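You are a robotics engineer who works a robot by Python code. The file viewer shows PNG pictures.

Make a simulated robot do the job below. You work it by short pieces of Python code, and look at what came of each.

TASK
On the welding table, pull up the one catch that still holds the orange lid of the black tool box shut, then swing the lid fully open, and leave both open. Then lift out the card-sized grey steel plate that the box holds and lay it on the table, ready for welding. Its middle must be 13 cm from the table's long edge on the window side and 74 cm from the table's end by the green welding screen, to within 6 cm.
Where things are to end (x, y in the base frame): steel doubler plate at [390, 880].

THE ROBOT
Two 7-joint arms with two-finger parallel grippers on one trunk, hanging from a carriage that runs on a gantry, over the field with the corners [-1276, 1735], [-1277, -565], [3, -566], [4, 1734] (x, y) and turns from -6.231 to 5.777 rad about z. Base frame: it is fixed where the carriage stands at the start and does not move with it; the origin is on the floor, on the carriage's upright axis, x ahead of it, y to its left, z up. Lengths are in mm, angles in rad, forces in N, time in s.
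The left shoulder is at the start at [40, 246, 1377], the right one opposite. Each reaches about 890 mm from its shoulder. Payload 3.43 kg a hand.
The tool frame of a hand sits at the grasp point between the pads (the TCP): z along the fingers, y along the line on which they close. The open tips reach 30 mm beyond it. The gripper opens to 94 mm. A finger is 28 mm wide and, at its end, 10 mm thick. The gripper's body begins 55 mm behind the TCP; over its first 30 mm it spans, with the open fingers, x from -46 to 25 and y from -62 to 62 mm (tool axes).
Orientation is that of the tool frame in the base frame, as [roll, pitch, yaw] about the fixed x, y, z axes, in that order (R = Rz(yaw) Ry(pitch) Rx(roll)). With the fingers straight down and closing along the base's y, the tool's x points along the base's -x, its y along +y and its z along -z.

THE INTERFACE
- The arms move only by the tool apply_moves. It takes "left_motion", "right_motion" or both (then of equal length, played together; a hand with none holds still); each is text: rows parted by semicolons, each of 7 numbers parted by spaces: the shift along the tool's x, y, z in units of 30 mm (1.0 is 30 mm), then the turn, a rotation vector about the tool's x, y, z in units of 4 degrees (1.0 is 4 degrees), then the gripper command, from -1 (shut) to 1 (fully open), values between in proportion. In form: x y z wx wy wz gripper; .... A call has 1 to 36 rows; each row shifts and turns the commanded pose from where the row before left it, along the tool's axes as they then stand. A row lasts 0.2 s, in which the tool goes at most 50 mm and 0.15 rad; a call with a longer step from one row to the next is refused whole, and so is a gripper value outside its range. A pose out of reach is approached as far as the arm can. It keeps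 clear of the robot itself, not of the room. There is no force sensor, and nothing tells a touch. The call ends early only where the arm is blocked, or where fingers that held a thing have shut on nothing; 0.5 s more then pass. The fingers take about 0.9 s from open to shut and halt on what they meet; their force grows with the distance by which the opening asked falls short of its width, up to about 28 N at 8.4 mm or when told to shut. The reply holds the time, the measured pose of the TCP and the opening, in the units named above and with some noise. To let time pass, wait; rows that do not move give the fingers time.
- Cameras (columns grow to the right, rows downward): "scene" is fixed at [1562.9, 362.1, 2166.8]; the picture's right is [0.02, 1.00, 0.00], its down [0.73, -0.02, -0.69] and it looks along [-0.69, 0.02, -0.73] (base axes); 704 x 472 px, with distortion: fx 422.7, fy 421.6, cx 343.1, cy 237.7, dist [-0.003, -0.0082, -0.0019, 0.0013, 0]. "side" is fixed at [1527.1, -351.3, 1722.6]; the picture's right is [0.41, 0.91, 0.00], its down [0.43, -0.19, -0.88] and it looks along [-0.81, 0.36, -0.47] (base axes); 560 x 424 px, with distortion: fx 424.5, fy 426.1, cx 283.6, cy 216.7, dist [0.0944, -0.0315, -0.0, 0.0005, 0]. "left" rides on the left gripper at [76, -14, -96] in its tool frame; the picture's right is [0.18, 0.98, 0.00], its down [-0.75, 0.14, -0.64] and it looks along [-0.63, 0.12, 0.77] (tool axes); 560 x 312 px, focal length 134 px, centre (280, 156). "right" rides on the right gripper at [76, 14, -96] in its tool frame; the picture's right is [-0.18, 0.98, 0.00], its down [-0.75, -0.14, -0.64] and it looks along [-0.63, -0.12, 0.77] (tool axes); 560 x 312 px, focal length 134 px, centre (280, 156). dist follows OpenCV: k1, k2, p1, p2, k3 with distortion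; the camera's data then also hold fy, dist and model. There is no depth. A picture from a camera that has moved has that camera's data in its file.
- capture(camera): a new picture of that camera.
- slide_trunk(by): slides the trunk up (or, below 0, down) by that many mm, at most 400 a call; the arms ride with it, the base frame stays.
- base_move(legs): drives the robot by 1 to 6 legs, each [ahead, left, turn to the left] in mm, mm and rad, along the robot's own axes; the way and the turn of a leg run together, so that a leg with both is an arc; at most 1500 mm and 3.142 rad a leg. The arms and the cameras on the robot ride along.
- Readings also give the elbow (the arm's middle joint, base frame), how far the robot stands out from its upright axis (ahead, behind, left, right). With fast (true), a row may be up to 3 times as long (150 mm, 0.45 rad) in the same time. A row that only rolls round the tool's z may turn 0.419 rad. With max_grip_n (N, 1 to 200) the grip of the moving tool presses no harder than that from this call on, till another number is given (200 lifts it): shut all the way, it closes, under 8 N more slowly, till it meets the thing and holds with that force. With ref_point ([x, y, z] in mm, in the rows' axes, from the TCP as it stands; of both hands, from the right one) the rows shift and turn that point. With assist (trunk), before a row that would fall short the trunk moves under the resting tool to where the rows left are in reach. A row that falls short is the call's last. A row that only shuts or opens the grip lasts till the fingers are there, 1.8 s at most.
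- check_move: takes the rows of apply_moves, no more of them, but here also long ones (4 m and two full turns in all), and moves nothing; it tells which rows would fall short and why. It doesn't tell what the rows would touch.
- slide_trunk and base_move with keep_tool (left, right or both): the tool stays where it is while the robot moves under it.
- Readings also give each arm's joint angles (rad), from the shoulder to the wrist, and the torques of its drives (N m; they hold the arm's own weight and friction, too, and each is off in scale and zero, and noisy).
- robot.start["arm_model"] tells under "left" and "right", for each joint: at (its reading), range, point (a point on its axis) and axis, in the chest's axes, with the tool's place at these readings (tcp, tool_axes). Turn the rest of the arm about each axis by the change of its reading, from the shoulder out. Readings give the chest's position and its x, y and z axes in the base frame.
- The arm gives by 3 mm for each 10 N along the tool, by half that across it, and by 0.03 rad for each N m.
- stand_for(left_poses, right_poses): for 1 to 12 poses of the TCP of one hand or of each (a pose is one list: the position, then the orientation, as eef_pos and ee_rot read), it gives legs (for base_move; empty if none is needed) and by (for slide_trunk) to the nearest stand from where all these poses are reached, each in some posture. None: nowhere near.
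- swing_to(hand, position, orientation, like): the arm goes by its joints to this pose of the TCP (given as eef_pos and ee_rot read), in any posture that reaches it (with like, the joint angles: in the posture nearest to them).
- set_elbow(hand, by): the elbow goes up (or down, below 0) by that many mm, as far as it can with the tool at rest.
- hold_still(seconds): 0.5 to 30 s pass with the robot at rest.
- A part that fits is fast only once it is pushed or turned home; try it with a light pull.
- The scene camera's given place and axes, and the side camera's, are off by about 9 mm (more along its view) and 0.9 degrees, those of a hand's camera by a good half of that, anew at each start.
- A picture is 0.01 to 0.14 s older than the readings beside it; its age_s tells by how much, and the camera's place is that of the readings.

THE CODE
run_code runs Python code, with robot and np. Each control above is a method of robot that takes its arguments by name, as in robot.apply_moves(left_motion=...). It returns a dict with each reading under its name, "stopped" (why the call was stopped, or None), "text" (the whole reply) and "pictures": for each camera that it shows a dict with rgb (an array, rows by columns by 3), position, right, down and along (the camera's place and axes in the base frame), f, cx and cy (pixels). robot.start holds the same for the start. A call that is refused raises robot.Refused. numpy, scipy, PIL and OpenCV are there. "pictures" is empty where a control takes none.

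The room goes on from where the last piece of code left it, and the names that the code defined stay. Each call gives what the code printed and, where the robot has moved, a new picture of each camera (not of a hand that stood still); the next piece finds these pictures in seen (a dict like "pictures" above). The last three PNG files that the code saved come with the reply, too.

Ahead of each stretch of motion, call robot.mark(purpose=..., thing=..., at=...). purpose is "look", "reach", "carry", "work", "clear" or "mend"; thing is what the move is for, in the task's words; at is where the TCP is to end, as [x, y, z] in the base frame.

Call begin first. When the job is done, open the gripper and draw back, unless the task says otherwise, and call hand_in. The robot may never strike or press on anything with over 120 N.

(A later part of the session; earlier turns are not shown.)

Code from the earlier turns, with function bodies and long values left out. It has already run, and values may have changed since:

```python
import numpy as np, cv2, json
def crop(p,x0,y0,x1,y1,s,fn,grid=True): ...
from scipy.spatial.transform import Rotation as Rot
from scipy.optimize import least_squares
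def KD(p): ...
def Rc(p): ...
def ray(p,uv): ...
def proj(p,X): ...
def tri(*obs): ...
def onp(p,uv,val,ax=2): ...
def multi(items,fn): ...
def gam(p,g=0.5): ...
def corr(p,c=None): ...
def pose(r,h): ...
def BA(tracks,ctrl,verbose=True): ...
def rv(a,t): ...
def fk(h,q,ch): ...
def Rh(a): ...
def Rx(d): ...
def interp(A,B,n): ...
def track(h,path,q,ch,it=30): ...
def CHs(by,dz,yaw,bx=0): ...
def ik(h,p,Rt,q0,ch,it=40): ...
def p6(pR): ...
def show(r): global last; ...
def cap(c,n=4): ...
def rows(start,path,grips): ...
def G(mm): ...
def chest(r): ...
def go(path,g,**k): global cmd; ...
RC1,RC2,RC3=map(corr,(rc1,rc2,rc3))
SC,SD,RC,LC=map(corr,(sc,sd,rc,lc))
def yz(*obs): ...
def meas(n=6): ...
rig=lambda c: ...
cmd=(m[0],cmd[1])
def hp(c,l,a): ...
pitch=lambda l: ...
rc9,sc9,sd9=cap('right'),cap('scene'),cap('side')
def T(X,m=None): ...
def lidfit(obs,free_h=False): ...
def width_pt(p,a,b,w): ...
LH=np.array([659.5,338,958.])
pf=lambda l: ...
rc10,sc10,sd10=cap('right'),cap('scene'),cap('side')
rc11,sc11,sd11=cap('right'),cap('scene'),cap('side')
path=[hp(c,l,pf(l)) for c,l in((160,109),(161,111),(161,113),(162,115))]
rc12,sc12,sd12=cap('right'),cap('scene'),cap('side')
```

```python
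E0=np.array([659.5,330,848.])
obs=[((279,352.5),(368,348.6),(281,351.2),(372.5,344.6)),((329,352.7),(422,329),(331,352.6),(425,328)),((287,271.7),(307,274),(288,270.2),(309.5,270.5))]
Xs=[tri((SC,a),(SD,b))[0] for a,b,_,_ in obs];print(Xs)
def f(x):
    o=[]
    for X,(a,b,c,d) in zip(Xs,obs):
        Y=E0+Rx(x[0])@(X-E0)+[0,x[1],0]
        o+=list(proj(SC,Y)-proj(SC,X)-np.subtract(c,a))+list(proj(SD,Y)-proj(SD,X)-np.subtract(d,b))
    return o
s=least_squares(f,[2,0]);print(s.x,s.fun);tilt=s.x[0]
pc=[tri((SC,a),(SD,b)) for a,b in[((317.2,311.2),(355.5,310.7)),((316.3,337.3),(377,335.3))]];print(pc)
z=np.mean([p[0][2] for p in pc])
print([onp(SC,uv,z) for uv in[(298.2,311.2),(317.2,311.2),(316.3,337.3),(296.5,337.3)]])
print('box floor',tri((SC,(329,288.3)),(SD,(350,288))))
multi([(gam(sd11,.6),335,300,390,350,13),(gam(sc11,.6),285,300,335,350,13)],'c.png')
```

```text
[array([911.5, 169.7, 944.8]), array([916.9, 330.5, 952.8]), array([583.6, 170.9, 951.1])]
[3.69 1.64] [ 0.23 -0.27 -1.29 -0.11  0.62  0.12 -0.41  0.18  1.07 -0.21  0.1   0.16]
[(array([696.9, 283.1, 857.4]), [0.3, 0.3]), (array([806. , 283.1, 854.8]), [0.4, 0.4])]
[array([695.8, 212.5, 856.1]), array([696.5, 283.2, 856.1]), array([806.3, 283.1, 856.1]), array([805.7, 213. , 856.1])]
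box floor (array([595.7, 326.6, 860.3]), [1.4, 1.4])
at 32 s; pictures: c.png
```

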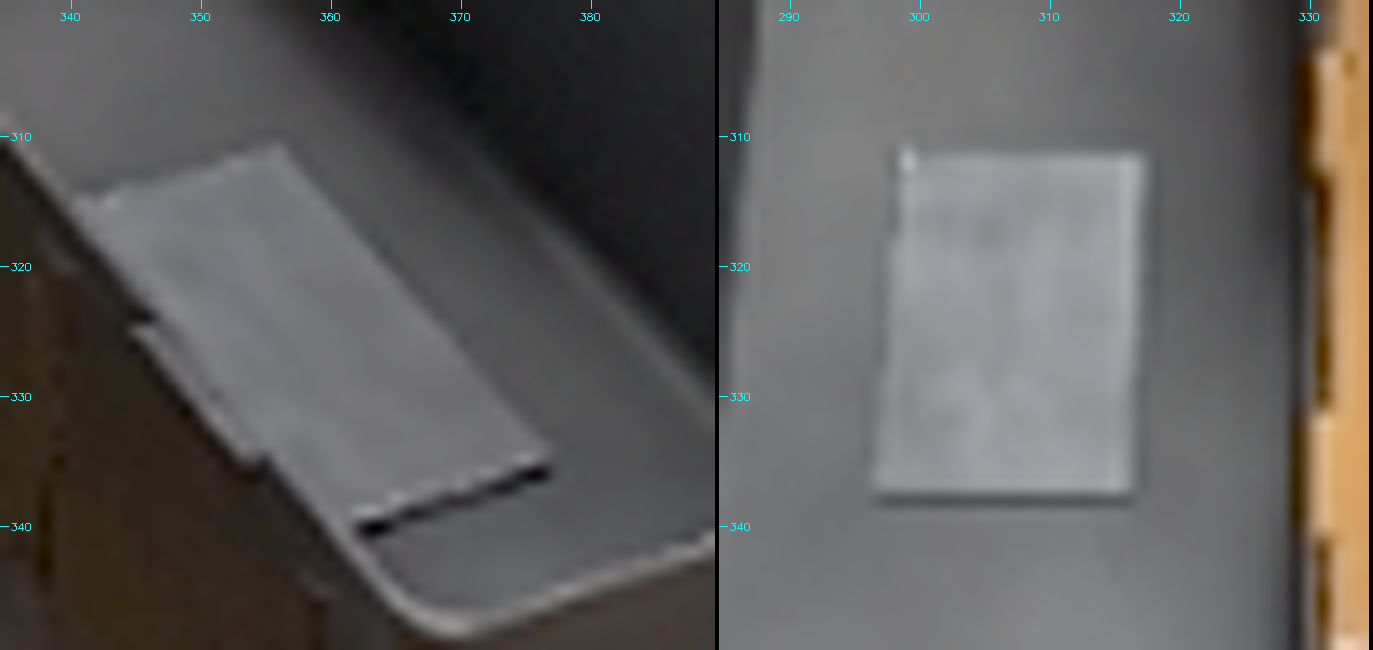

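```python
c0=cmd
path=[(E0+Rx(-t)@(c0[0]-E0),Rx(-t)@c0[1]) for t in(0.8,1.7,2.6,3.2,3.6)]
robot.mark(purpose='mend',thing='black tool box',at=[float(v) for v in path[-1][0]])
r=go(path,-1)
robot.mark(purpose='clear',thing='orange lid of the tool box',at=[float(v) for v in path[-1][0]+[0,0,55]])
r=go([cmd],G(64))
rc13,sc13,sd13=cap('right'),cap('scene'),cap('side');r13=last
multi([(gam(sd13,.6),300,190,480,390,5),(gam(sc13,.6),270,230,390,375,6)],'c.png')
```

```text
stopped None
time 33.3
right_eef_pos [659.1, 455.4, 1138.5]
right_ee_rot [3.141, -0.322, 1.565]
right_opening 43.8
right_joint angles [2.103, -0.037, 2.334, 1.051, 1.175, 0.497, 0.035]
right_joint torques [26.8, -2.52, -2.9, -6.67, -0.07, -0.24, 0.05]
right_elbow [399.2, 231.1, 1420.7]
robot x, y, heading [2.0, 77.2, 1.004]
chest position [-0.6, 79.3, 1266.8]
err [-0.4   1.95 -0.24] [ 0.1  -0.03 -0.34]
stopped None
time 34.1
right_eef_pos [659.5, 454.3, 1137.7]
right_ee_rot [-3.141, -0.321, 1.575]
right_opening 64.1
right_joint angles [2.105, -0.035, 2.332, 1.054, 1.18, 0.496, 0.024]
right_joint torques [26.85, -3.1, -1.99, -7.0, -0.05, -0.69, 0.08]
right_elbow [400.1, 231.0, 1418.4]
robot x, y, heading [2.0, 77.1, 1.004]
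chest position [-0.6, 78.9, 1266.8]
err [ 0.    0.85 -1.04] [0.04 0.03 0.25]
at 34 s; pictures: scene, right, side, c.png
```

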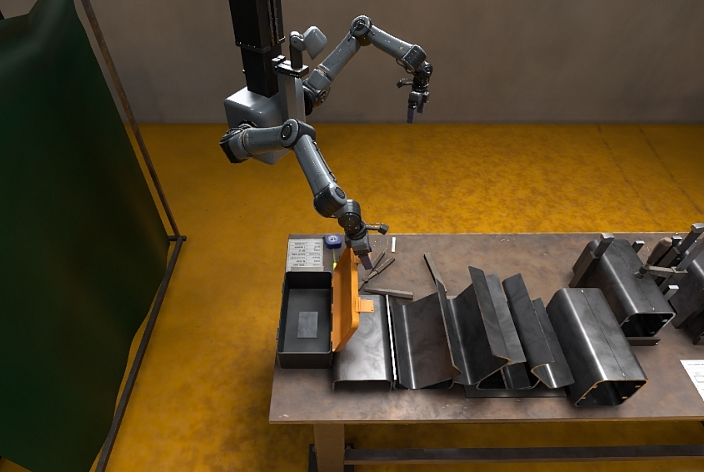

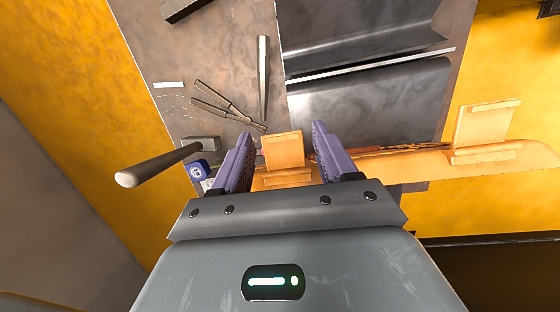

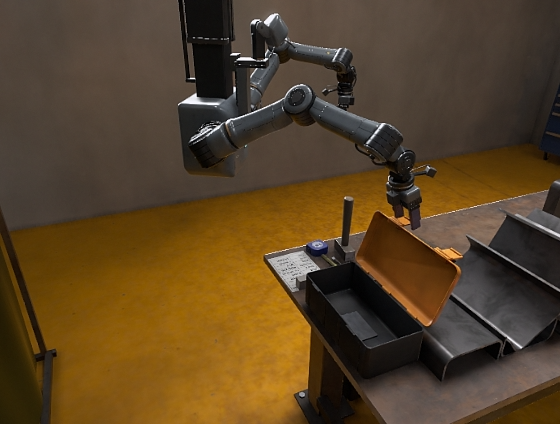

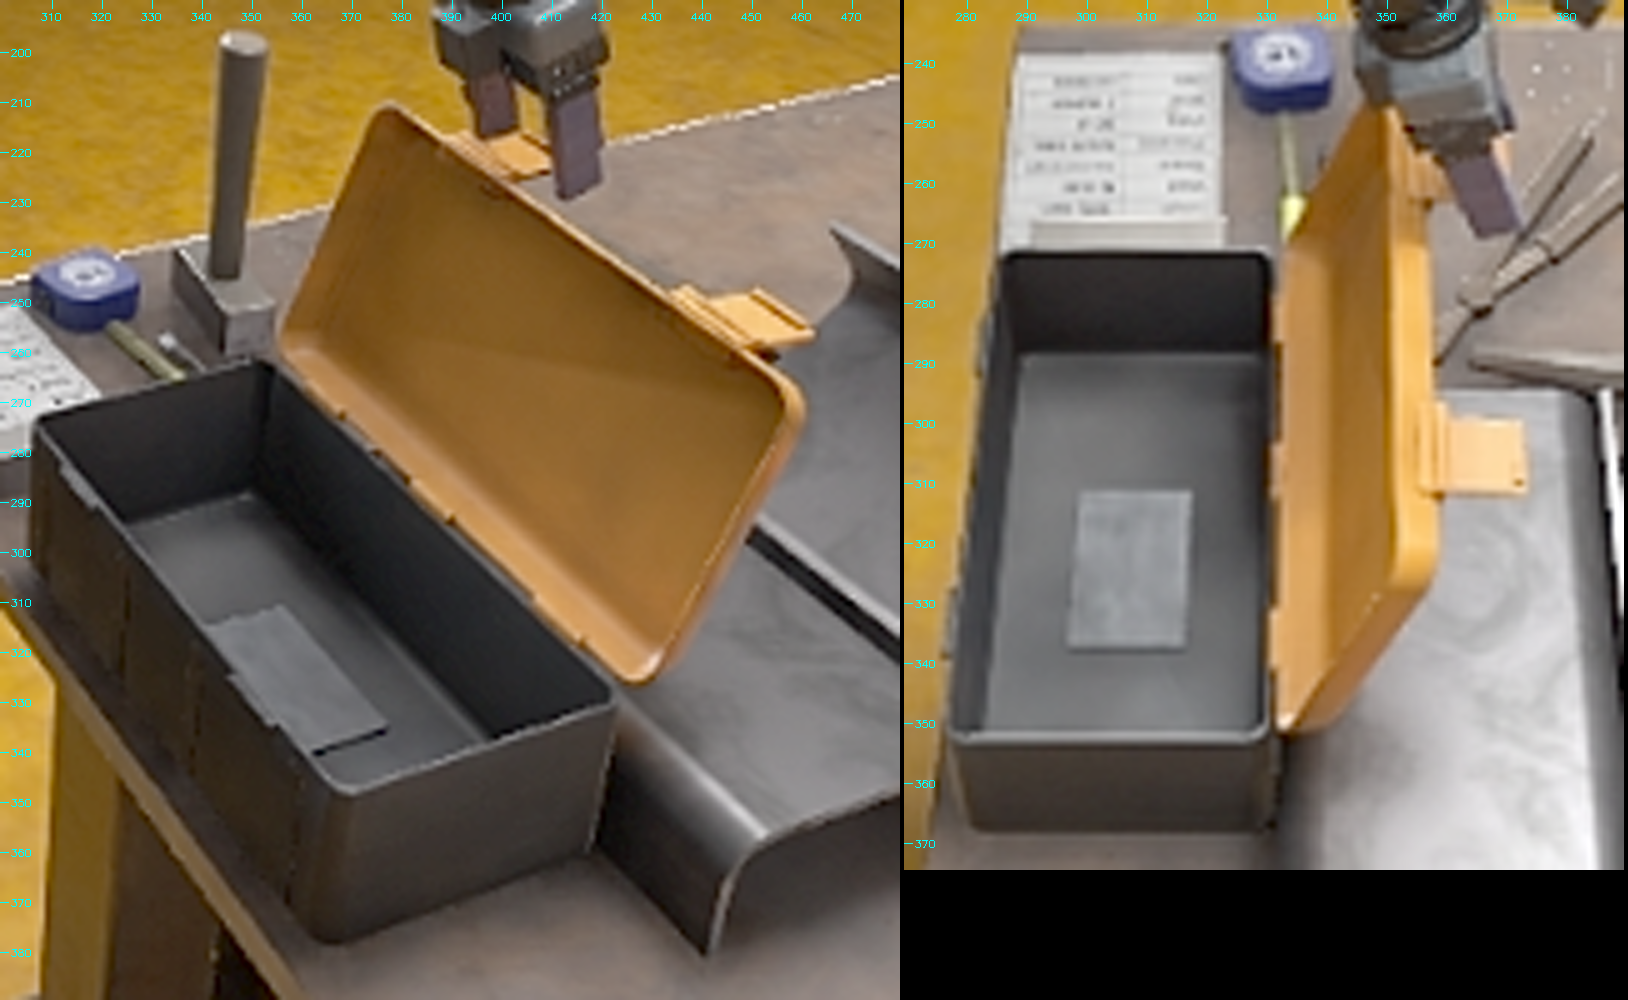

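```python
from scipy.interpolate import make_interp_spline, BSpline
def spline(ctl,n):
    ctl=np.array(ctl,float);k=min(2,len(ctl)-1)
    t=np.r_[[0]*k,np.linspace(0,1,len(ctl)-k+1),[1]*k];P_=BSpline(t,ctl,k)(np.linspace(0,1,600))
    s=np.r_[0,np.cumsum(np.linalg.norm(np.diff(P_,axis=0),axis=1))]
    w=np.minimum(1,np.minimum(np.arange(1,n+1),np.arange(n,0,-1))/3);u=np.cumsum(w)/w.sum()
    return np.array([np.interp(u*s[-1],s,P_[:,i]) for i in range(3)]).T,u
def slerp(A,B,s): return Rot.from_rotvec(Rot.from_matrix(B@A.T).as_rotvec()*np.clip(s,0,1)).as_matrix()@A
RD=np.diag([1.,-1,-1])
Ps,u=spline([cmd[0],[659,425,1218],[751,249,1200],[751,249,1040],[751,249,945]],24)
path=[(p,slerp(cmd[1],RD,(s-0.09)/0.62)) for p,s in zip(Ps,u)]
gs=[G(np.interp(s,[0.12,0.5],[64,88])) for s in u]
print(robot.check_move(right_motion=rows(cmd,path+[(np.array([751,249,882.]),RD)],gs+[G(88)]))['text'])
Q,E,M,L=track('right',path,last['right_joint angles'],chest(last))
HP=np.array([[x,y,z] for x in(-14,14) for y in(-57,57) for z in(30,0,-30)]+[[x,y,z] for x in(-46,25) for y in(-62,62) for z in(-55,-100)]+[[100,14,-80]])
def lid_dist(X):
    Y=(X-LH)@Rx(110)+LH;lo=np.array([575,150,958]);hi=np.array([926,338,995])
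    return np.linalg.norm(np.maximum(0,np.maximum(lo-Y,Y-hi)),axis=1).min()
print(np.c_[Ps,[lid_dist(p+HP@R.T) for p,R in path],E,M,L])
```

```text
every row is in reach
[[ 659.55  450.82 1145.55   12.51    0.      0.25  400.17  228.11 1424.57]
 [ 660.23  444.57 1158.73    5.31    0.      0.25  398.85  224.16 1431.99]
 [ 662.98  432.42 1176.71   17.54    0.      0.25  398.63  215.25 1444.64]
 [ 668.03  416.98 1191.33   23.16    0.      0.25  395.68  207.57 1456.99]
 [ 675.15  399.03 1201.59   36.45    0.      0.26  394.78  199.75 1466.71]
 [ 683.73  379.79 1207.5    43.66    0.      0.27  395.09  192.74 1473.9 ]
 [ 693.18  360.17 1209.8    50.9     0.      0.28  397.67  185.93 1478.62]
 [ 703.1   340.65 1209.34   53.37    0.      0.29  401.68  179.53 1481.48]
 [ 713.17  321.37 1206.71   56.66    0.      0.3   406.89  173.46 1482.76]
 [ 723.04  302.5  1201.59   62.15    0.      0.31  413.6   167.88 1482.02]
 [ 732.37  284.64 1193.07   69.17    0.      0.32  420.48  163.77 1479.53]
 [ 740.54  269.01 1180.16   76.7     0.      0.33  427.86  161.99 1474.2 ]
 [ 746.6   257.42 1162.69   80.49    0.      0.34  435.26  163.58 1465.37]
 [ 749.99  250.92 1142.11   79.08    0.      0.34  442.1   167.79 1453.87]
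 [ 751.    249.   1120.34   73.63    0.      0.34  448.26  173.59 1440.34]
 [ 751.    249.   1098.42   66.98    0.      0.34  454.51  178.86 1425.74]
 [ 751.    249.   1076.5    60.34    0.      0.34  459.8   183.92 1411.07]
 [ 751.    249.   1054.58   52.84    0.      0.34  462.62  190.07 1397.02]
 [ 751.    249.   1032.67   45.35    0.      0.35  465.58  195.27 1382.36]
 [ 751.    249.   1010.75   37.85    0.      0.35  468.6   199.57 1367.02]
 [ 751.    249.    988.83   32.01    0.      0.36  471.62  202.97 1350.97]
 [ 751.    249.    966.92   33.22    0.      0.36  474.6   205.38 1334.23]
 [ 751.    249.    952.31   32.5     0.      0.36  476.5   206.49 1322.54]
 [ 751.    249.    945.     34.54    0.      0.36  477.44  206.81 1316.76]]
at 34 s; pictures: scene, side
```

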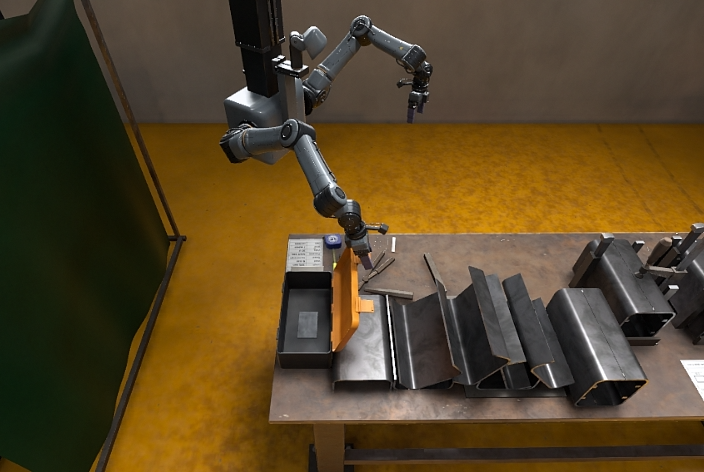

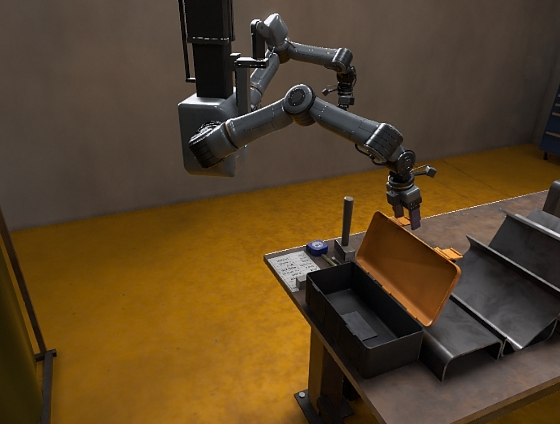

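```python
Ps,u=spline([cmd[0],[659,452,1222],[751,249,1200],[751,249,1040],[751,249,942]],22)
path=[(p,slerp(cmd[1],RD,(s-0.09)/0.65)) for p,s in zip(Ps,u)]
gs=[G(np.interp(s,[0.12,0.5],[64,88])) for s in u]
d=[lid_dist(p+HP@R.T) for p,R in path];print(np.round(d));assert min(d)>9
robot.mark(purpose='reach',thing='grey steel plate',at=[751,249,882])
r=go(path,gs,max_grip_n=200)
rc14,sc14,sd14=cap('right'),cap('scene'),cap('side');r14=last
crop(gam(rc14,.7),170,0,400,200,5,'b.png')
```

```text
[14. 13. 28. 33. 45. 48. 53. 54. 58. 65. 74. 80. 78. 72. 64. 57. 48. 40. 32. 33. 33. 35.]
stopped None
time 38.9
right_eef_pos [749.7, 250.1, 941.5]
right_ee_rot [3.141, -0.001, -0.003]
right_opening 87.7
right_joint angles [1.805, 0.201, 2.272, 1.117, 0.963, 0.518, 1.178]
right_joint torques [24.74, -4.02, -3.45, -4.81, -0.2, -0.34, -0.02]
right_elbow [479.1, 203.8, 1328.3]
robot x, y, heading [2.0, 77.1, 1.004]
chest position [0.6, 77.9, 1267.2]
err [-1.3  1.1 -0.5] [-0.03 -0.06 -0.17]
at 39 s; pictures: scene, right, side, b.png
```

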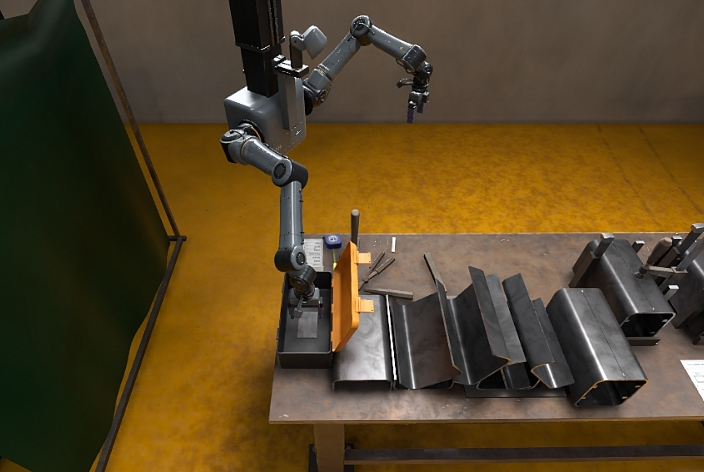

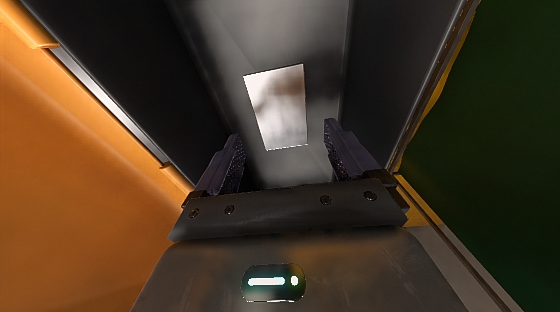

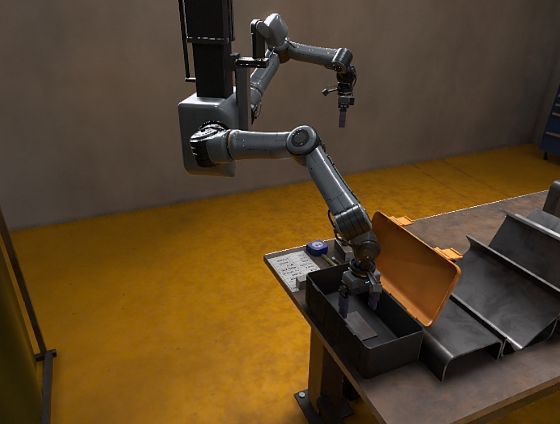

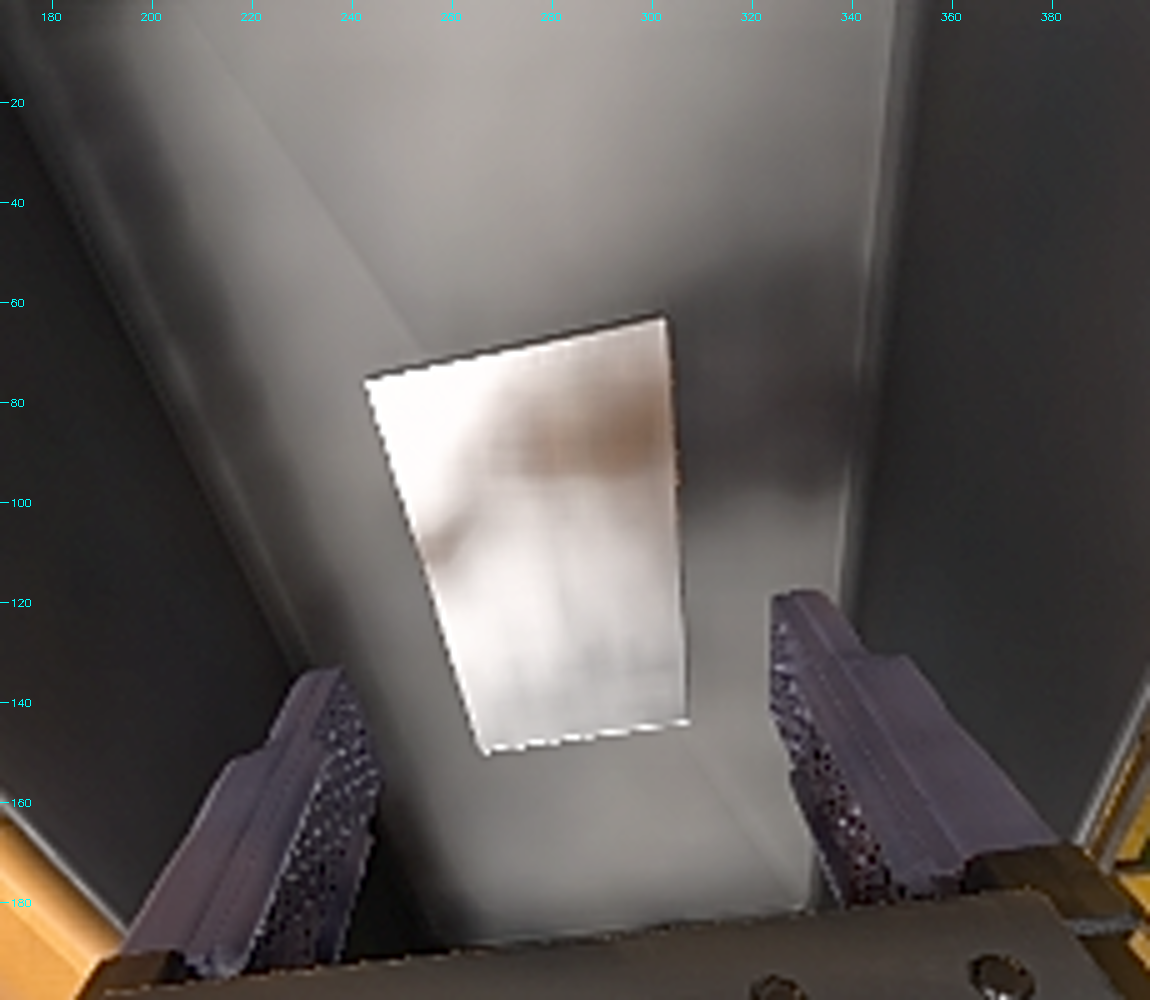

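```python
RC14=corr(rc14)
cs=[(242.5,75.8),(302.8,63),(307.3,144.2),(266.3,150.2)]
for z in(854,857,860): 
    X=np.array([onp(RC14,uv,z) for uv in cs]);print(z,X.mean(0),np.linalg.norm(X-np.roll(X,1,0),axis=1),np.degrees(np.arctan2(*(X[0]+X[1]-X[2]-X[3])[1::-1])))
print(tri((RC14,cs[0]),(SC,(316.5,337.2)),(SD,(377.2,334.6))),tri((RC14,cs[3]),(SC,(317.5,311.2)),(SD,(356.2,310.5))))
print(tri((RC14,cs[1]),(SC,(296.8,337.2))),tri((RC14,cs[2]),(SC,(298.4,311.2))))
print('table z',tri((corr(rc13),(183.5,87)),(SC,(393.5,251)),(SD,(380,243.3))))
```

```text
854 [749.45 251.25 854.  ] [113.5  71.3 113.3  70.1] 0.0
857 [750.77 251.05 857.  ] [111.6  70.2 111.5  69. ] -0.051363302702585295
860 [752.05 250.82 860.  ] [109.7  69.  109.7  67.9] -0.0261147564017598
(array([806.5, 284.5, 857.3]), [1.5, 0.7, 0.9]) (array([697.8, 284.6, 859.2]), [1.0, 0.6, 0.4])
(array([806.5, 215.1, 857.9]), [0.9, 0.9]) (array([707.5, 216.9, 873.8]), [1.7, 1.7])
table z (array([396.2, 590. , 855. ]), [7.9, 6.1, 2.0])
at 39 s; pictures: none, as the robot has not moved
```

```python
cmd=(cmd[0]+[-0.7,0.7,-0.3],cmd[1])
gp=np.array([751,250.5,882.3])
path=[(gp+[0,0,h],RD) for h in(50,34,19,8,2,0)]
r=go(path,[G(88),G(88),G(84),G(84),G(84),G(84)])
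r=go([cmd],-1)
rc15,sc15,sd15=cap('right'),cap('scene'),cap('side');r15=last
crop(gam(rc15,.6),170,0,400,200,5,'b.png')
```

```text
stopped None
time 40.6
right_eef_pos [750.8, 250.1, 882.9]
right_ee_rot [3.141, -0.001, -0.003]
right_opening 83.8
right_joint angles [1.637, 0.22, 2.241, 0.976, 1.011, 0.419, 1.279]
right_joint torques [22.4, -1.85, -3.24, -4.25, -0.38, -0.69, 0.03]
right_elbow [488.0, 200.0, 1269.1]
robot x, y, heading [2.0, 77.1, 1.004]
chest position [0.8, 77.9, 1266.9]
err [-0.2 -0.4  0.6] [-0.03 -0.06 -0.17]
stopped None
time 41.8
right_eef_pos [750.6, 250.5, 883.2]
right_ee_rot [3.14, 0.001, 0.0]
right_opening 69.8
right_joint angles [1.637, 0.218, 2.241, 0.976, 1.011, 0.422, 1.281]
right_joint torques [21.92, -1.62, -2.69, -4.71, 0.01, -0.12, 0.1]
right_elbow [485.5, 203.1, 1270.6]
robot x, y, heading [2.0, 77.1, 1.004]
chest position [1.0, 77.9, 1266.8]
err [-0.4  0.   0.9] [-0.09  0.06  0.  ]
at 42 s; pictures: scene, right, side, b.png
```

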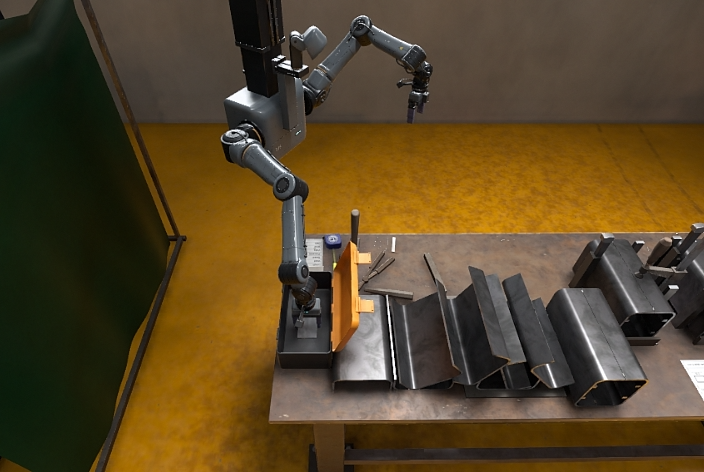

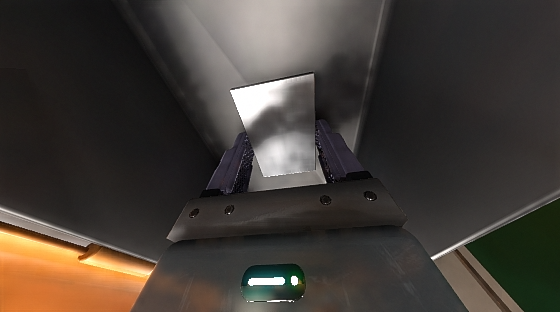

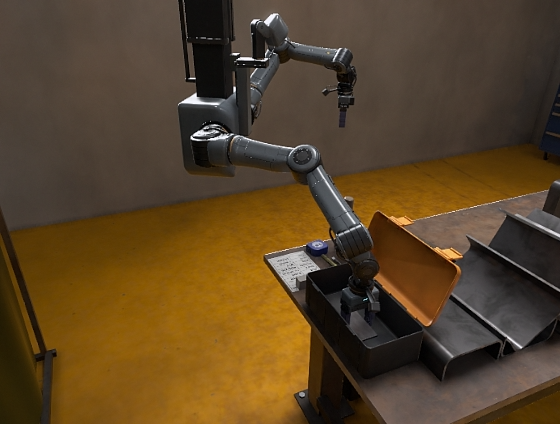

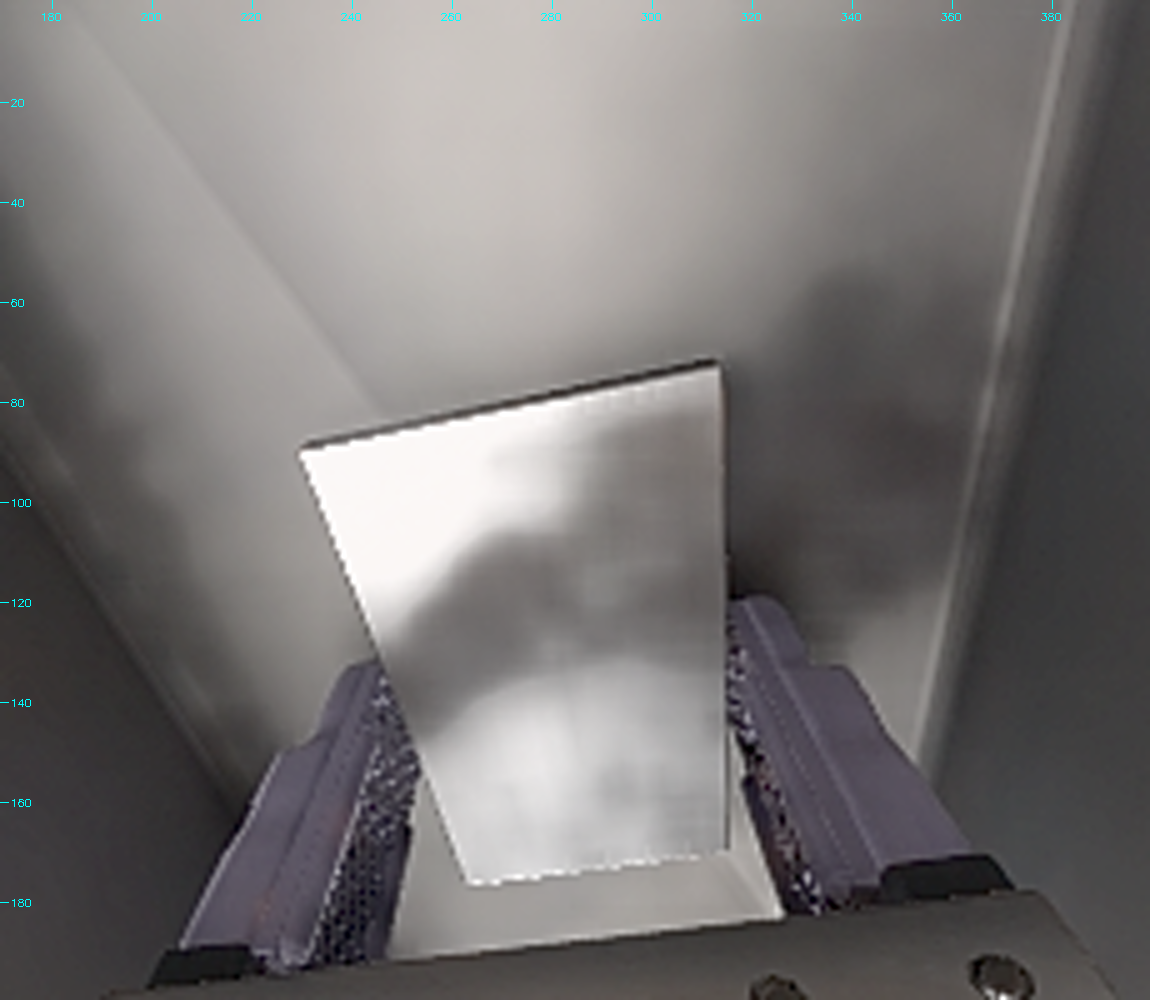

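```python
TG=np.array([400,883,879.])
Ps,u=spline([cmd[0],[751,250.5,1000],[751,250.5,1150],[640,262,1210]],18)
lift=[(p,RD) for p in Ps]
Q,E,M,L=track('right',lift,last['right_joint angles'],chest(last));print(E.max(),M.min(),Q[-1])
for dy in(400,480,560,620):
    ch=CHs(78+dy,-110,1.0);s0=Ps[-1]+[0,dy,0]
    P2,_=spline([s0,[TG[0],TG[1],1190],TG],12)
    Q2,E2,M2,L2=track('right',[(p,RD) for p in P2],Q[-1],ch);print(dy,E2.max().round(3),M2.min().round(2),Q2[-1],L2[-1])
print('tall sheet corner',tri((SC,(468.5,265.5)),(RC3,(283,35.5))),tri((SC,(435.5,278.5)),(SD,(466,235))))
im=sc15['rgb'].copy()
cv2.polylines(im,[proj(SC,[[400+a,883+b,848] for a,b in((-55,-35),(55,-35),(55,35),(-55,35))]).round().astype(np.int32)],True,(0,255,0),1)
crop(im,380,210,600,330,5,'a.png')
print(robot.check_move(right_motion=rows(cmd,lift,-1))['text'])
```

```text
0.0008607461310248853 0.2857611854313177 [ 2.45 -0.12  2.23  1.57  1.05  0.87  1.18]
400 0.205 0.01 [ 1.7  -0.39  2.56  1.02  0.9   0.58  1.84] [ 306.59  709.41 1284.86]
480 0.261 0.01 [ 1.83 -0.39  2.56  1.46  0.88  0.35  1.53] [ 304.15  785.6  1323.92]
560 0.24 0.01 [ 1.92 -0.39  2.56  1.85  0.84  0.12  1.24] [ 300.67  860.19 1352.44]
620 0.186 0.01 [ 1.95 -0.39  2.56  2.08  0.81 -0.03  1.08] [ 298.97  917.53 1363.2 ]
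tall sheet corner (array([ 687. ,  796. , 1100.6]), [2.9, 2.9]) (array([ 674.5,  702. , 1017.5]), [1.9, 1.9])
every row is in reach
at 42 s; pictures: scene, side, a.png
```

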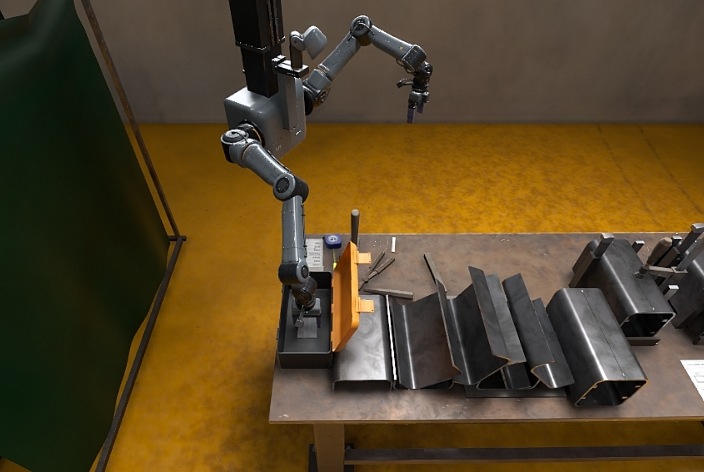

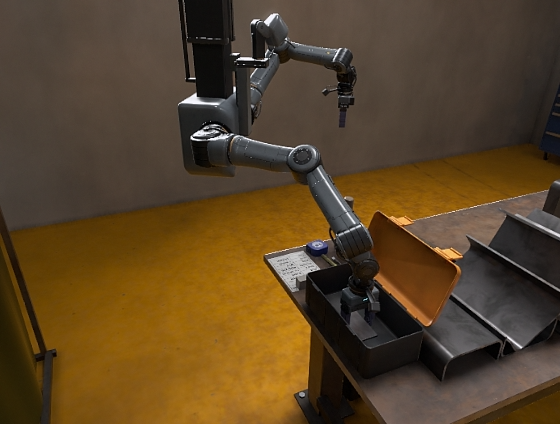

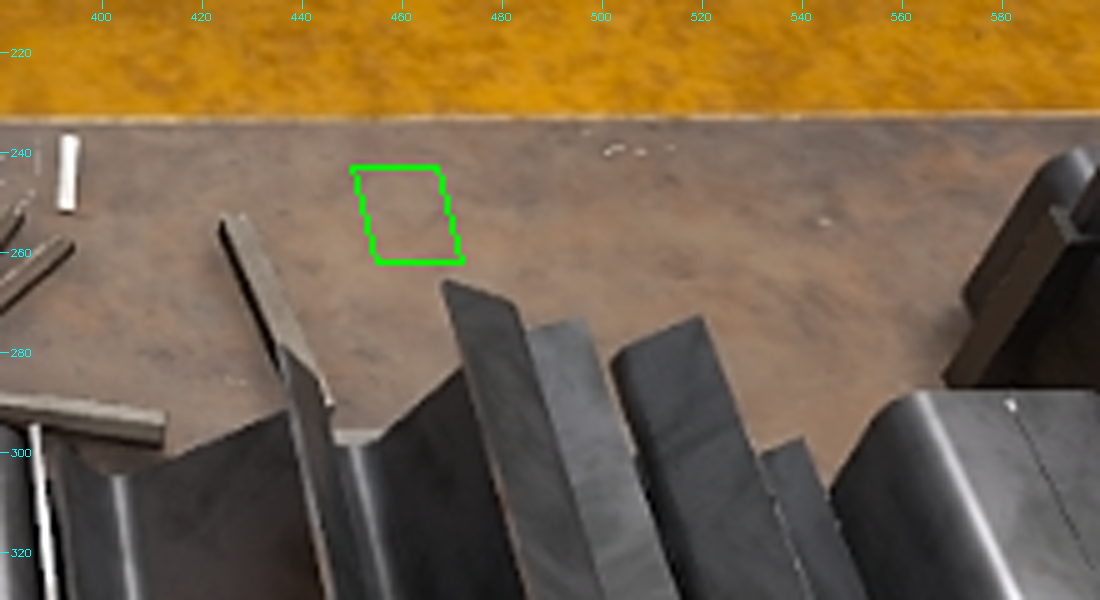

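```python
robot.mark(purpose='carry',thing='grey steel plate',at=[400,883,879])
r=go(lift,-1)
rc16,sc16,sd16=cap('right'),cap('scene'),cap('side');r16=last
multi([(gam(rc15,.7),200,60,370,200,4),(gam(rc16,.7),200,60,370,200,4)],'b.png')
multi([(gam(sd16,.6),295,170,480,390,5)],'c.png')
```

```text
stopped None
time 45.9
right_eef_pos [637.5, 262.7, 1210.7]
right_ee_rot [3.14, 0.002, 0.0]
right_opening 69.8
right_joint angles [2.372, -0.154, 2.108, 1.536, 1.223, 0.805, 1.271]
right_joint torques [22.85, -3.6, -4.18, -7.77, -0.03, -0.15, 0.19]
right_elbow [339.7, 203.9, 1501.9]
robot x, y, heading [2.0, 77.1, 1.004]
chest position [-0.7, 78.5, 1266.7]
err [-2.5  0.7  0.7] [-0.09  0.11  0.  ]
at 46 s; pictures: scene, right, side, b.png, c.png
```

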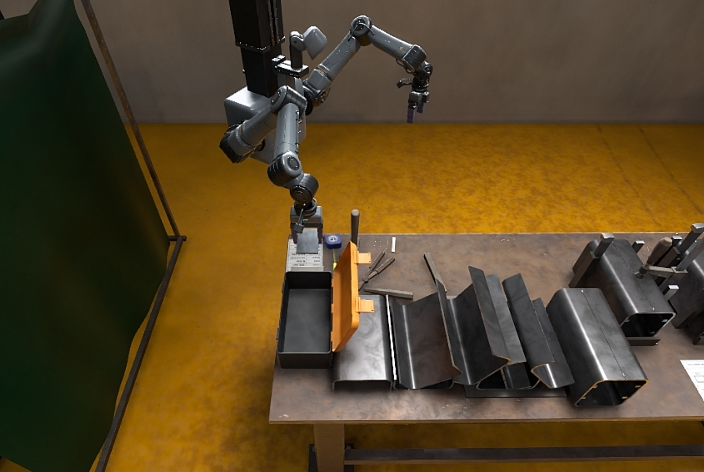

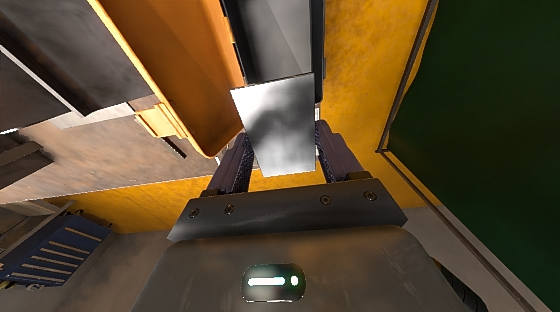

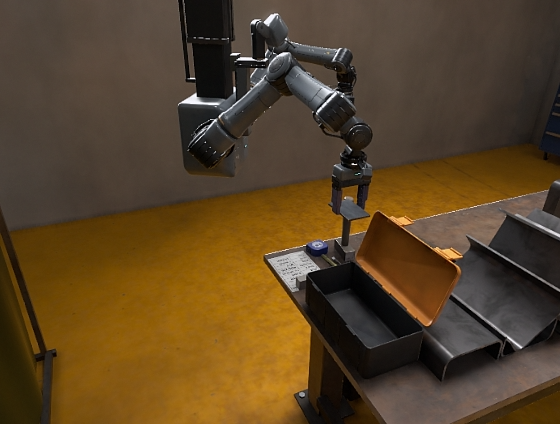

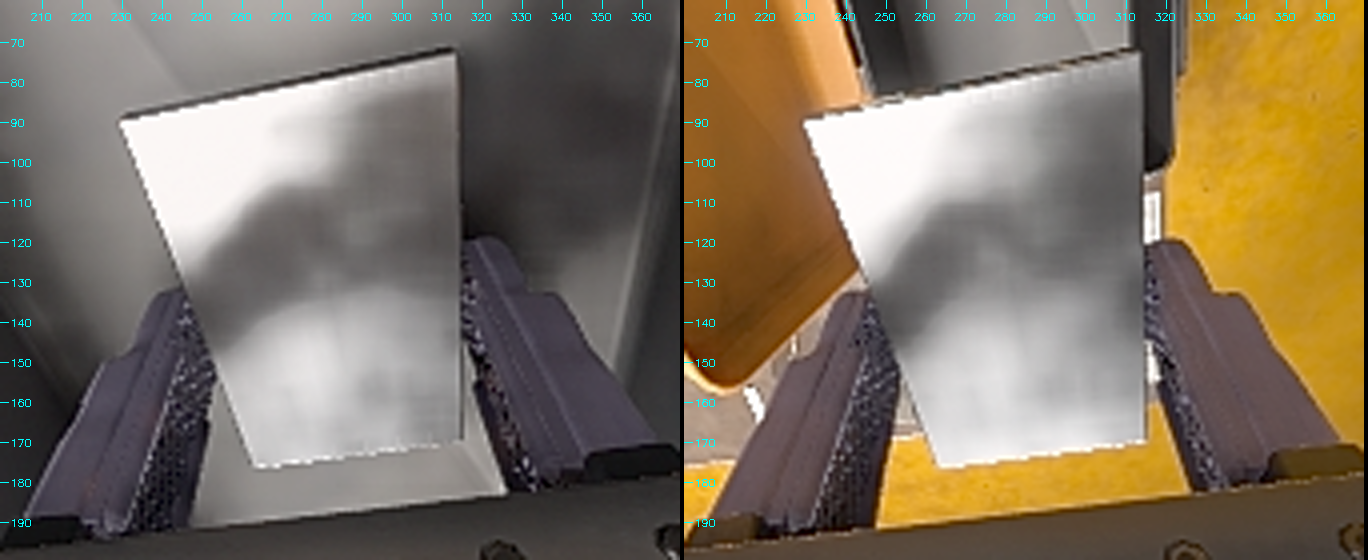

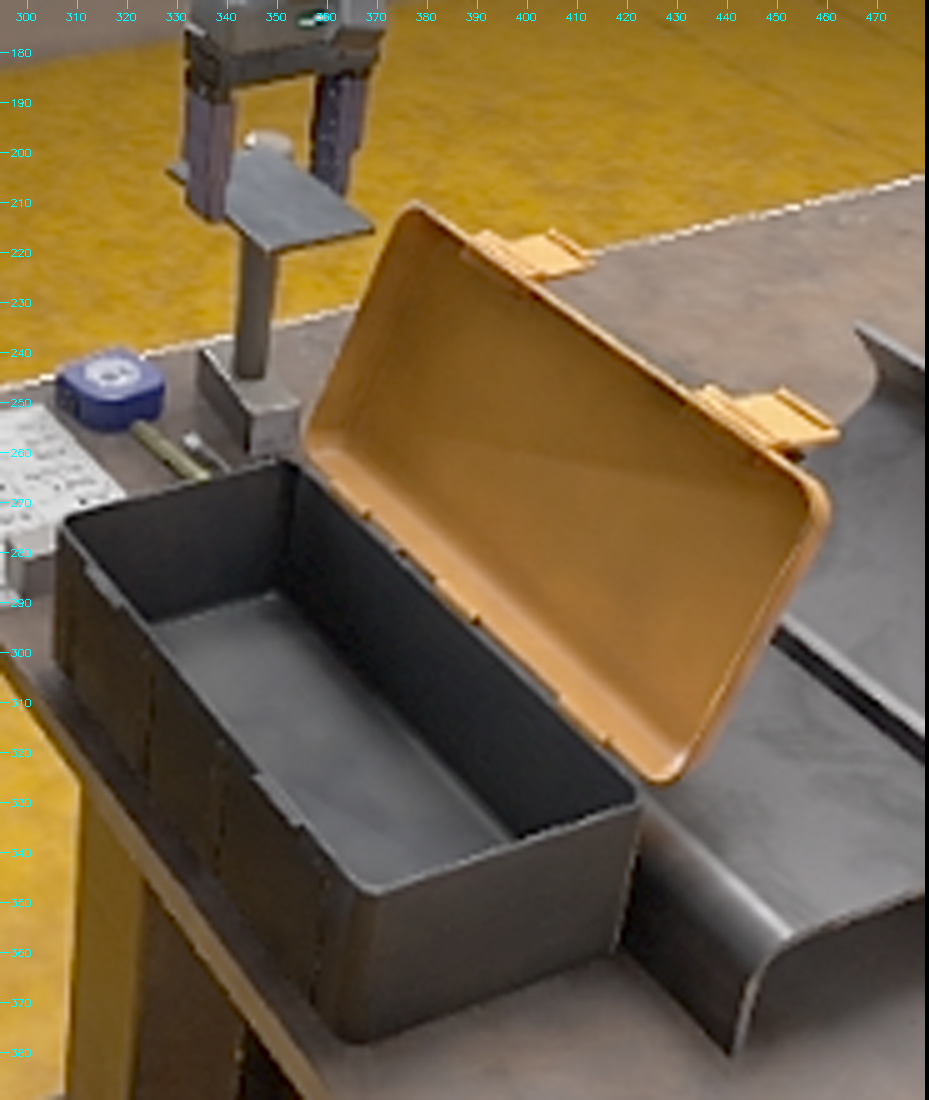

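```python
c=np.array(last['chest position'][:2]);h=np.array(last['right_eef_pos'][:2])-c;rad=np.linalg.norm(h);hd=last['robot x, y, heading'][2]
bx=-4;ang=np.arccos((400-bx)/rad);by=883-rad*np.sin(ang);turn=ang-np.arctan2(h[1],h[0])
d=np.array([bx,by])-c;leg=[float(d@[np.cos(hd),np.sin(hd)]),float(d@[-np.sin(hd),np.cos(hd)]),0]
ch=CHs(by,-110,1.0+turn,bx);t,R,ps,_=fk('right',last['right_joint angles'],ch)
Q,E,M,L=track('right',interp((t,R),(TG,RD),8),last['right_joint angles'],ch)
print(leg,turn,t,E.max(),M.min(),L[-1],'left hand',fk('left',last['left_joint angles'],ch)[0],'wall',onp(SC,(400,123),0))
assert E.max()<.01
r=robot.base_move(legs=[leg,[0,0,float(turn)]]);show(r)
rc17,sc17,sd17=cap('right'),cap('scene'),cap('side');r17=last
crop(gam(rc17,.8),120,0,500,200,3,'b.png')
```

```text
[232.10702766566885, 151.6380459755781, 0] 0.636012130992824 [ 401.9   881.77 1211.05] 3.8336803383323774e-05 0.26181257162643956 [ 199.72  747.72 1303.64] left hand [-488.99  784.8  1206.74] wall [-2014.6   966.4     0. ]
stopped None
time 49.6
right_eef_pos [397.0, 886.7, 1209.9]
right_ee_rot [3.139, 0.0, 0.642]
right_opening 69.8
right_joint angles [2.372, -0.152, 2.107, 1.534, 1.223, 0.805, 1.271]
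right_joint torques [23.0, -4.05, -4.49, -7.9, -0.05, -0.26, 0.11]
right_elbow [195.9, 661.2, 1497.7]
robot x, y, heading [-3.0, 354.4, 1.648]
chest position [-4.3, 356.5, 1268.1]
at 50 s; pictures: scene, right, left, side, b.png
```

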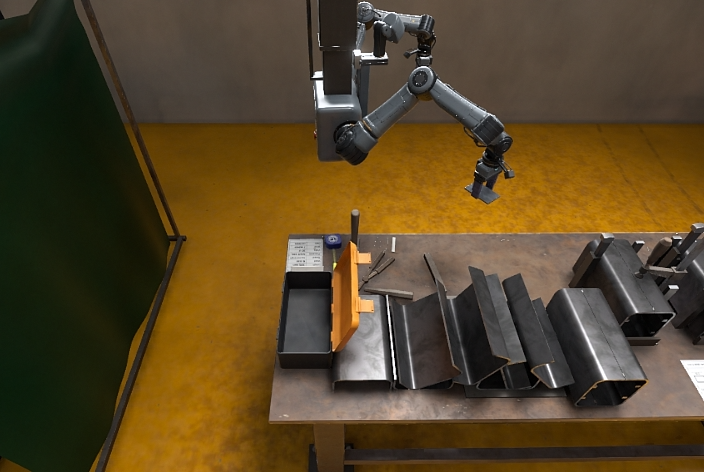

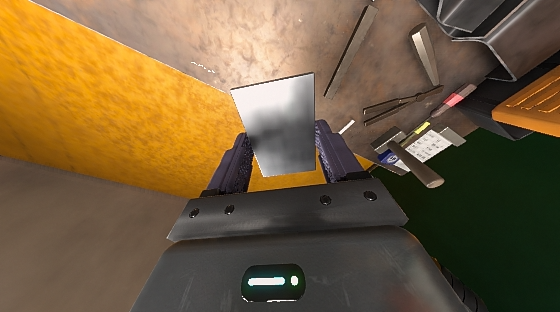

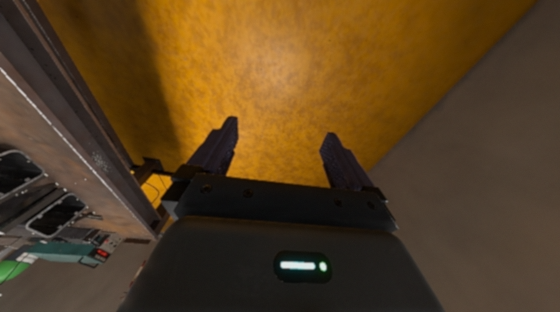

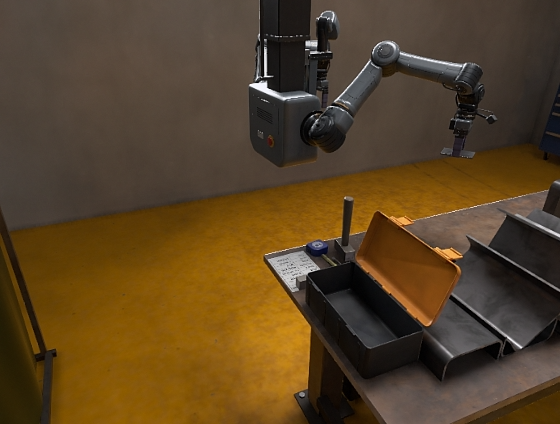

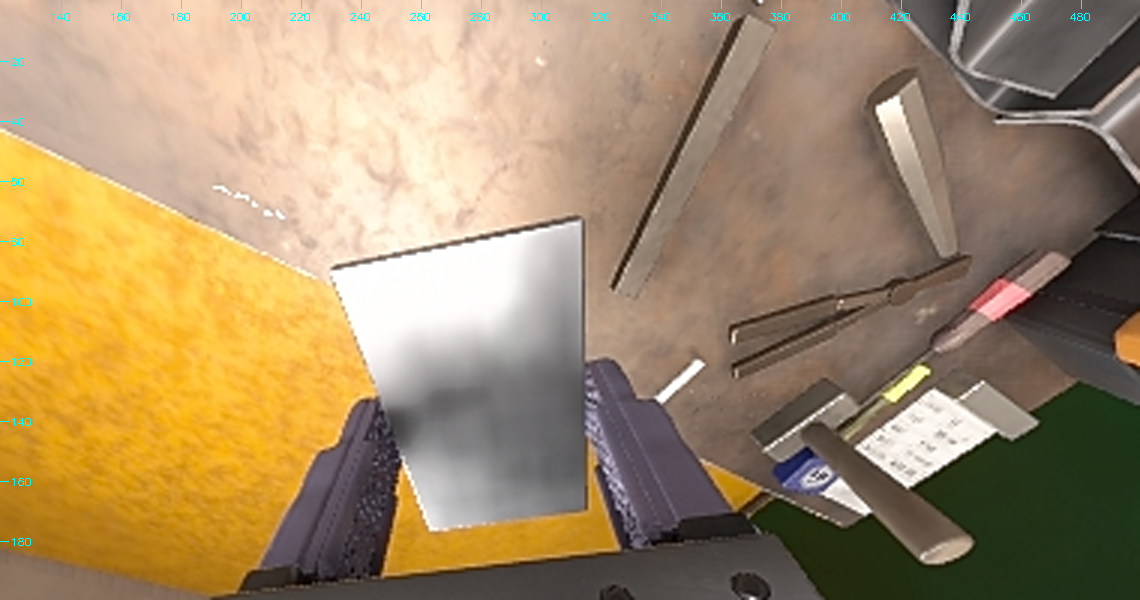

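```python
RC17=corr(rc17)
print('edge',[onp(RC17,uv,849) for uv in[(120,42.5),(228,93.5)]],'marks',tri((RC17,(192,61.5)),(SC,(514,239))),'pivot',tri((RC17,(420.5,96.7)),(SC,(365.5,278)),(SD,(376.7,268.5))))
cmd=pose(last,'right');TG=np.array([400,883,879.])
hs=[322,305,280,250,220,190,160,130,102,76,54,36,22,12,6,3,1,0]
H0=cmd[0][2]-TG[2]
path=[(TG+(cmd[0]-TG)*h/H0,slerp(cmd[1],RD,(H0-h)/(H0-70))) for h in hs]
ck=robot.check_move(right_motion=rows(cmd,path,-1))['text'];print(ck)
assert 'every row' in ck
r=go(path,-1)
rc18,sc18,sd18=cap('right'),cap('scene'),cap('side');r18=last
multi([(gam(rc17,.9),200,60,370,200,4),(gam(rc18,.9),200,60,370,200,4)],'b.png')
multi([(gam(sd18,.7),405,185,485,250,9),(gam(sc18,.7),425,215,505,280,9)],'c.png')
```

```text
edge [array([ 281.9, 1292.9,  849. ]), array([ 281.5, 1015.4,  849. ])] marks (array([ 318.5, 1130.8,  839.8]), [2.8, 2.8]) pivot (array([548. , 468.7, 865.9]), [0.5, 1.5, 1.6])
every row is in reach
stopped None
time 53.5
right_eef_pos [397.7, 883.5, 879.6]
right_ee_rot [3.137, 0.0, 0.002]
right_opening 69.8
right_joint angles [1.766, -0.096, 2.278, 1.52, 0.894, 0.229, 1.785]
right_joint torques [23.4, -2.05, -4.27, -3.1, -0.33, -0.36, 0.06]
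right_elbow [205.1, 752.8, 1311.9]
robot x, y, heading [-3.0, 354.4, 1.648]
chest position [-4.3, 356.6, 1267.7]
err [-2.3  0.5  0.6] [-0.26 -0.    0.11]
at 54 s; pictures: scene, right, side, b.png, c.png
```

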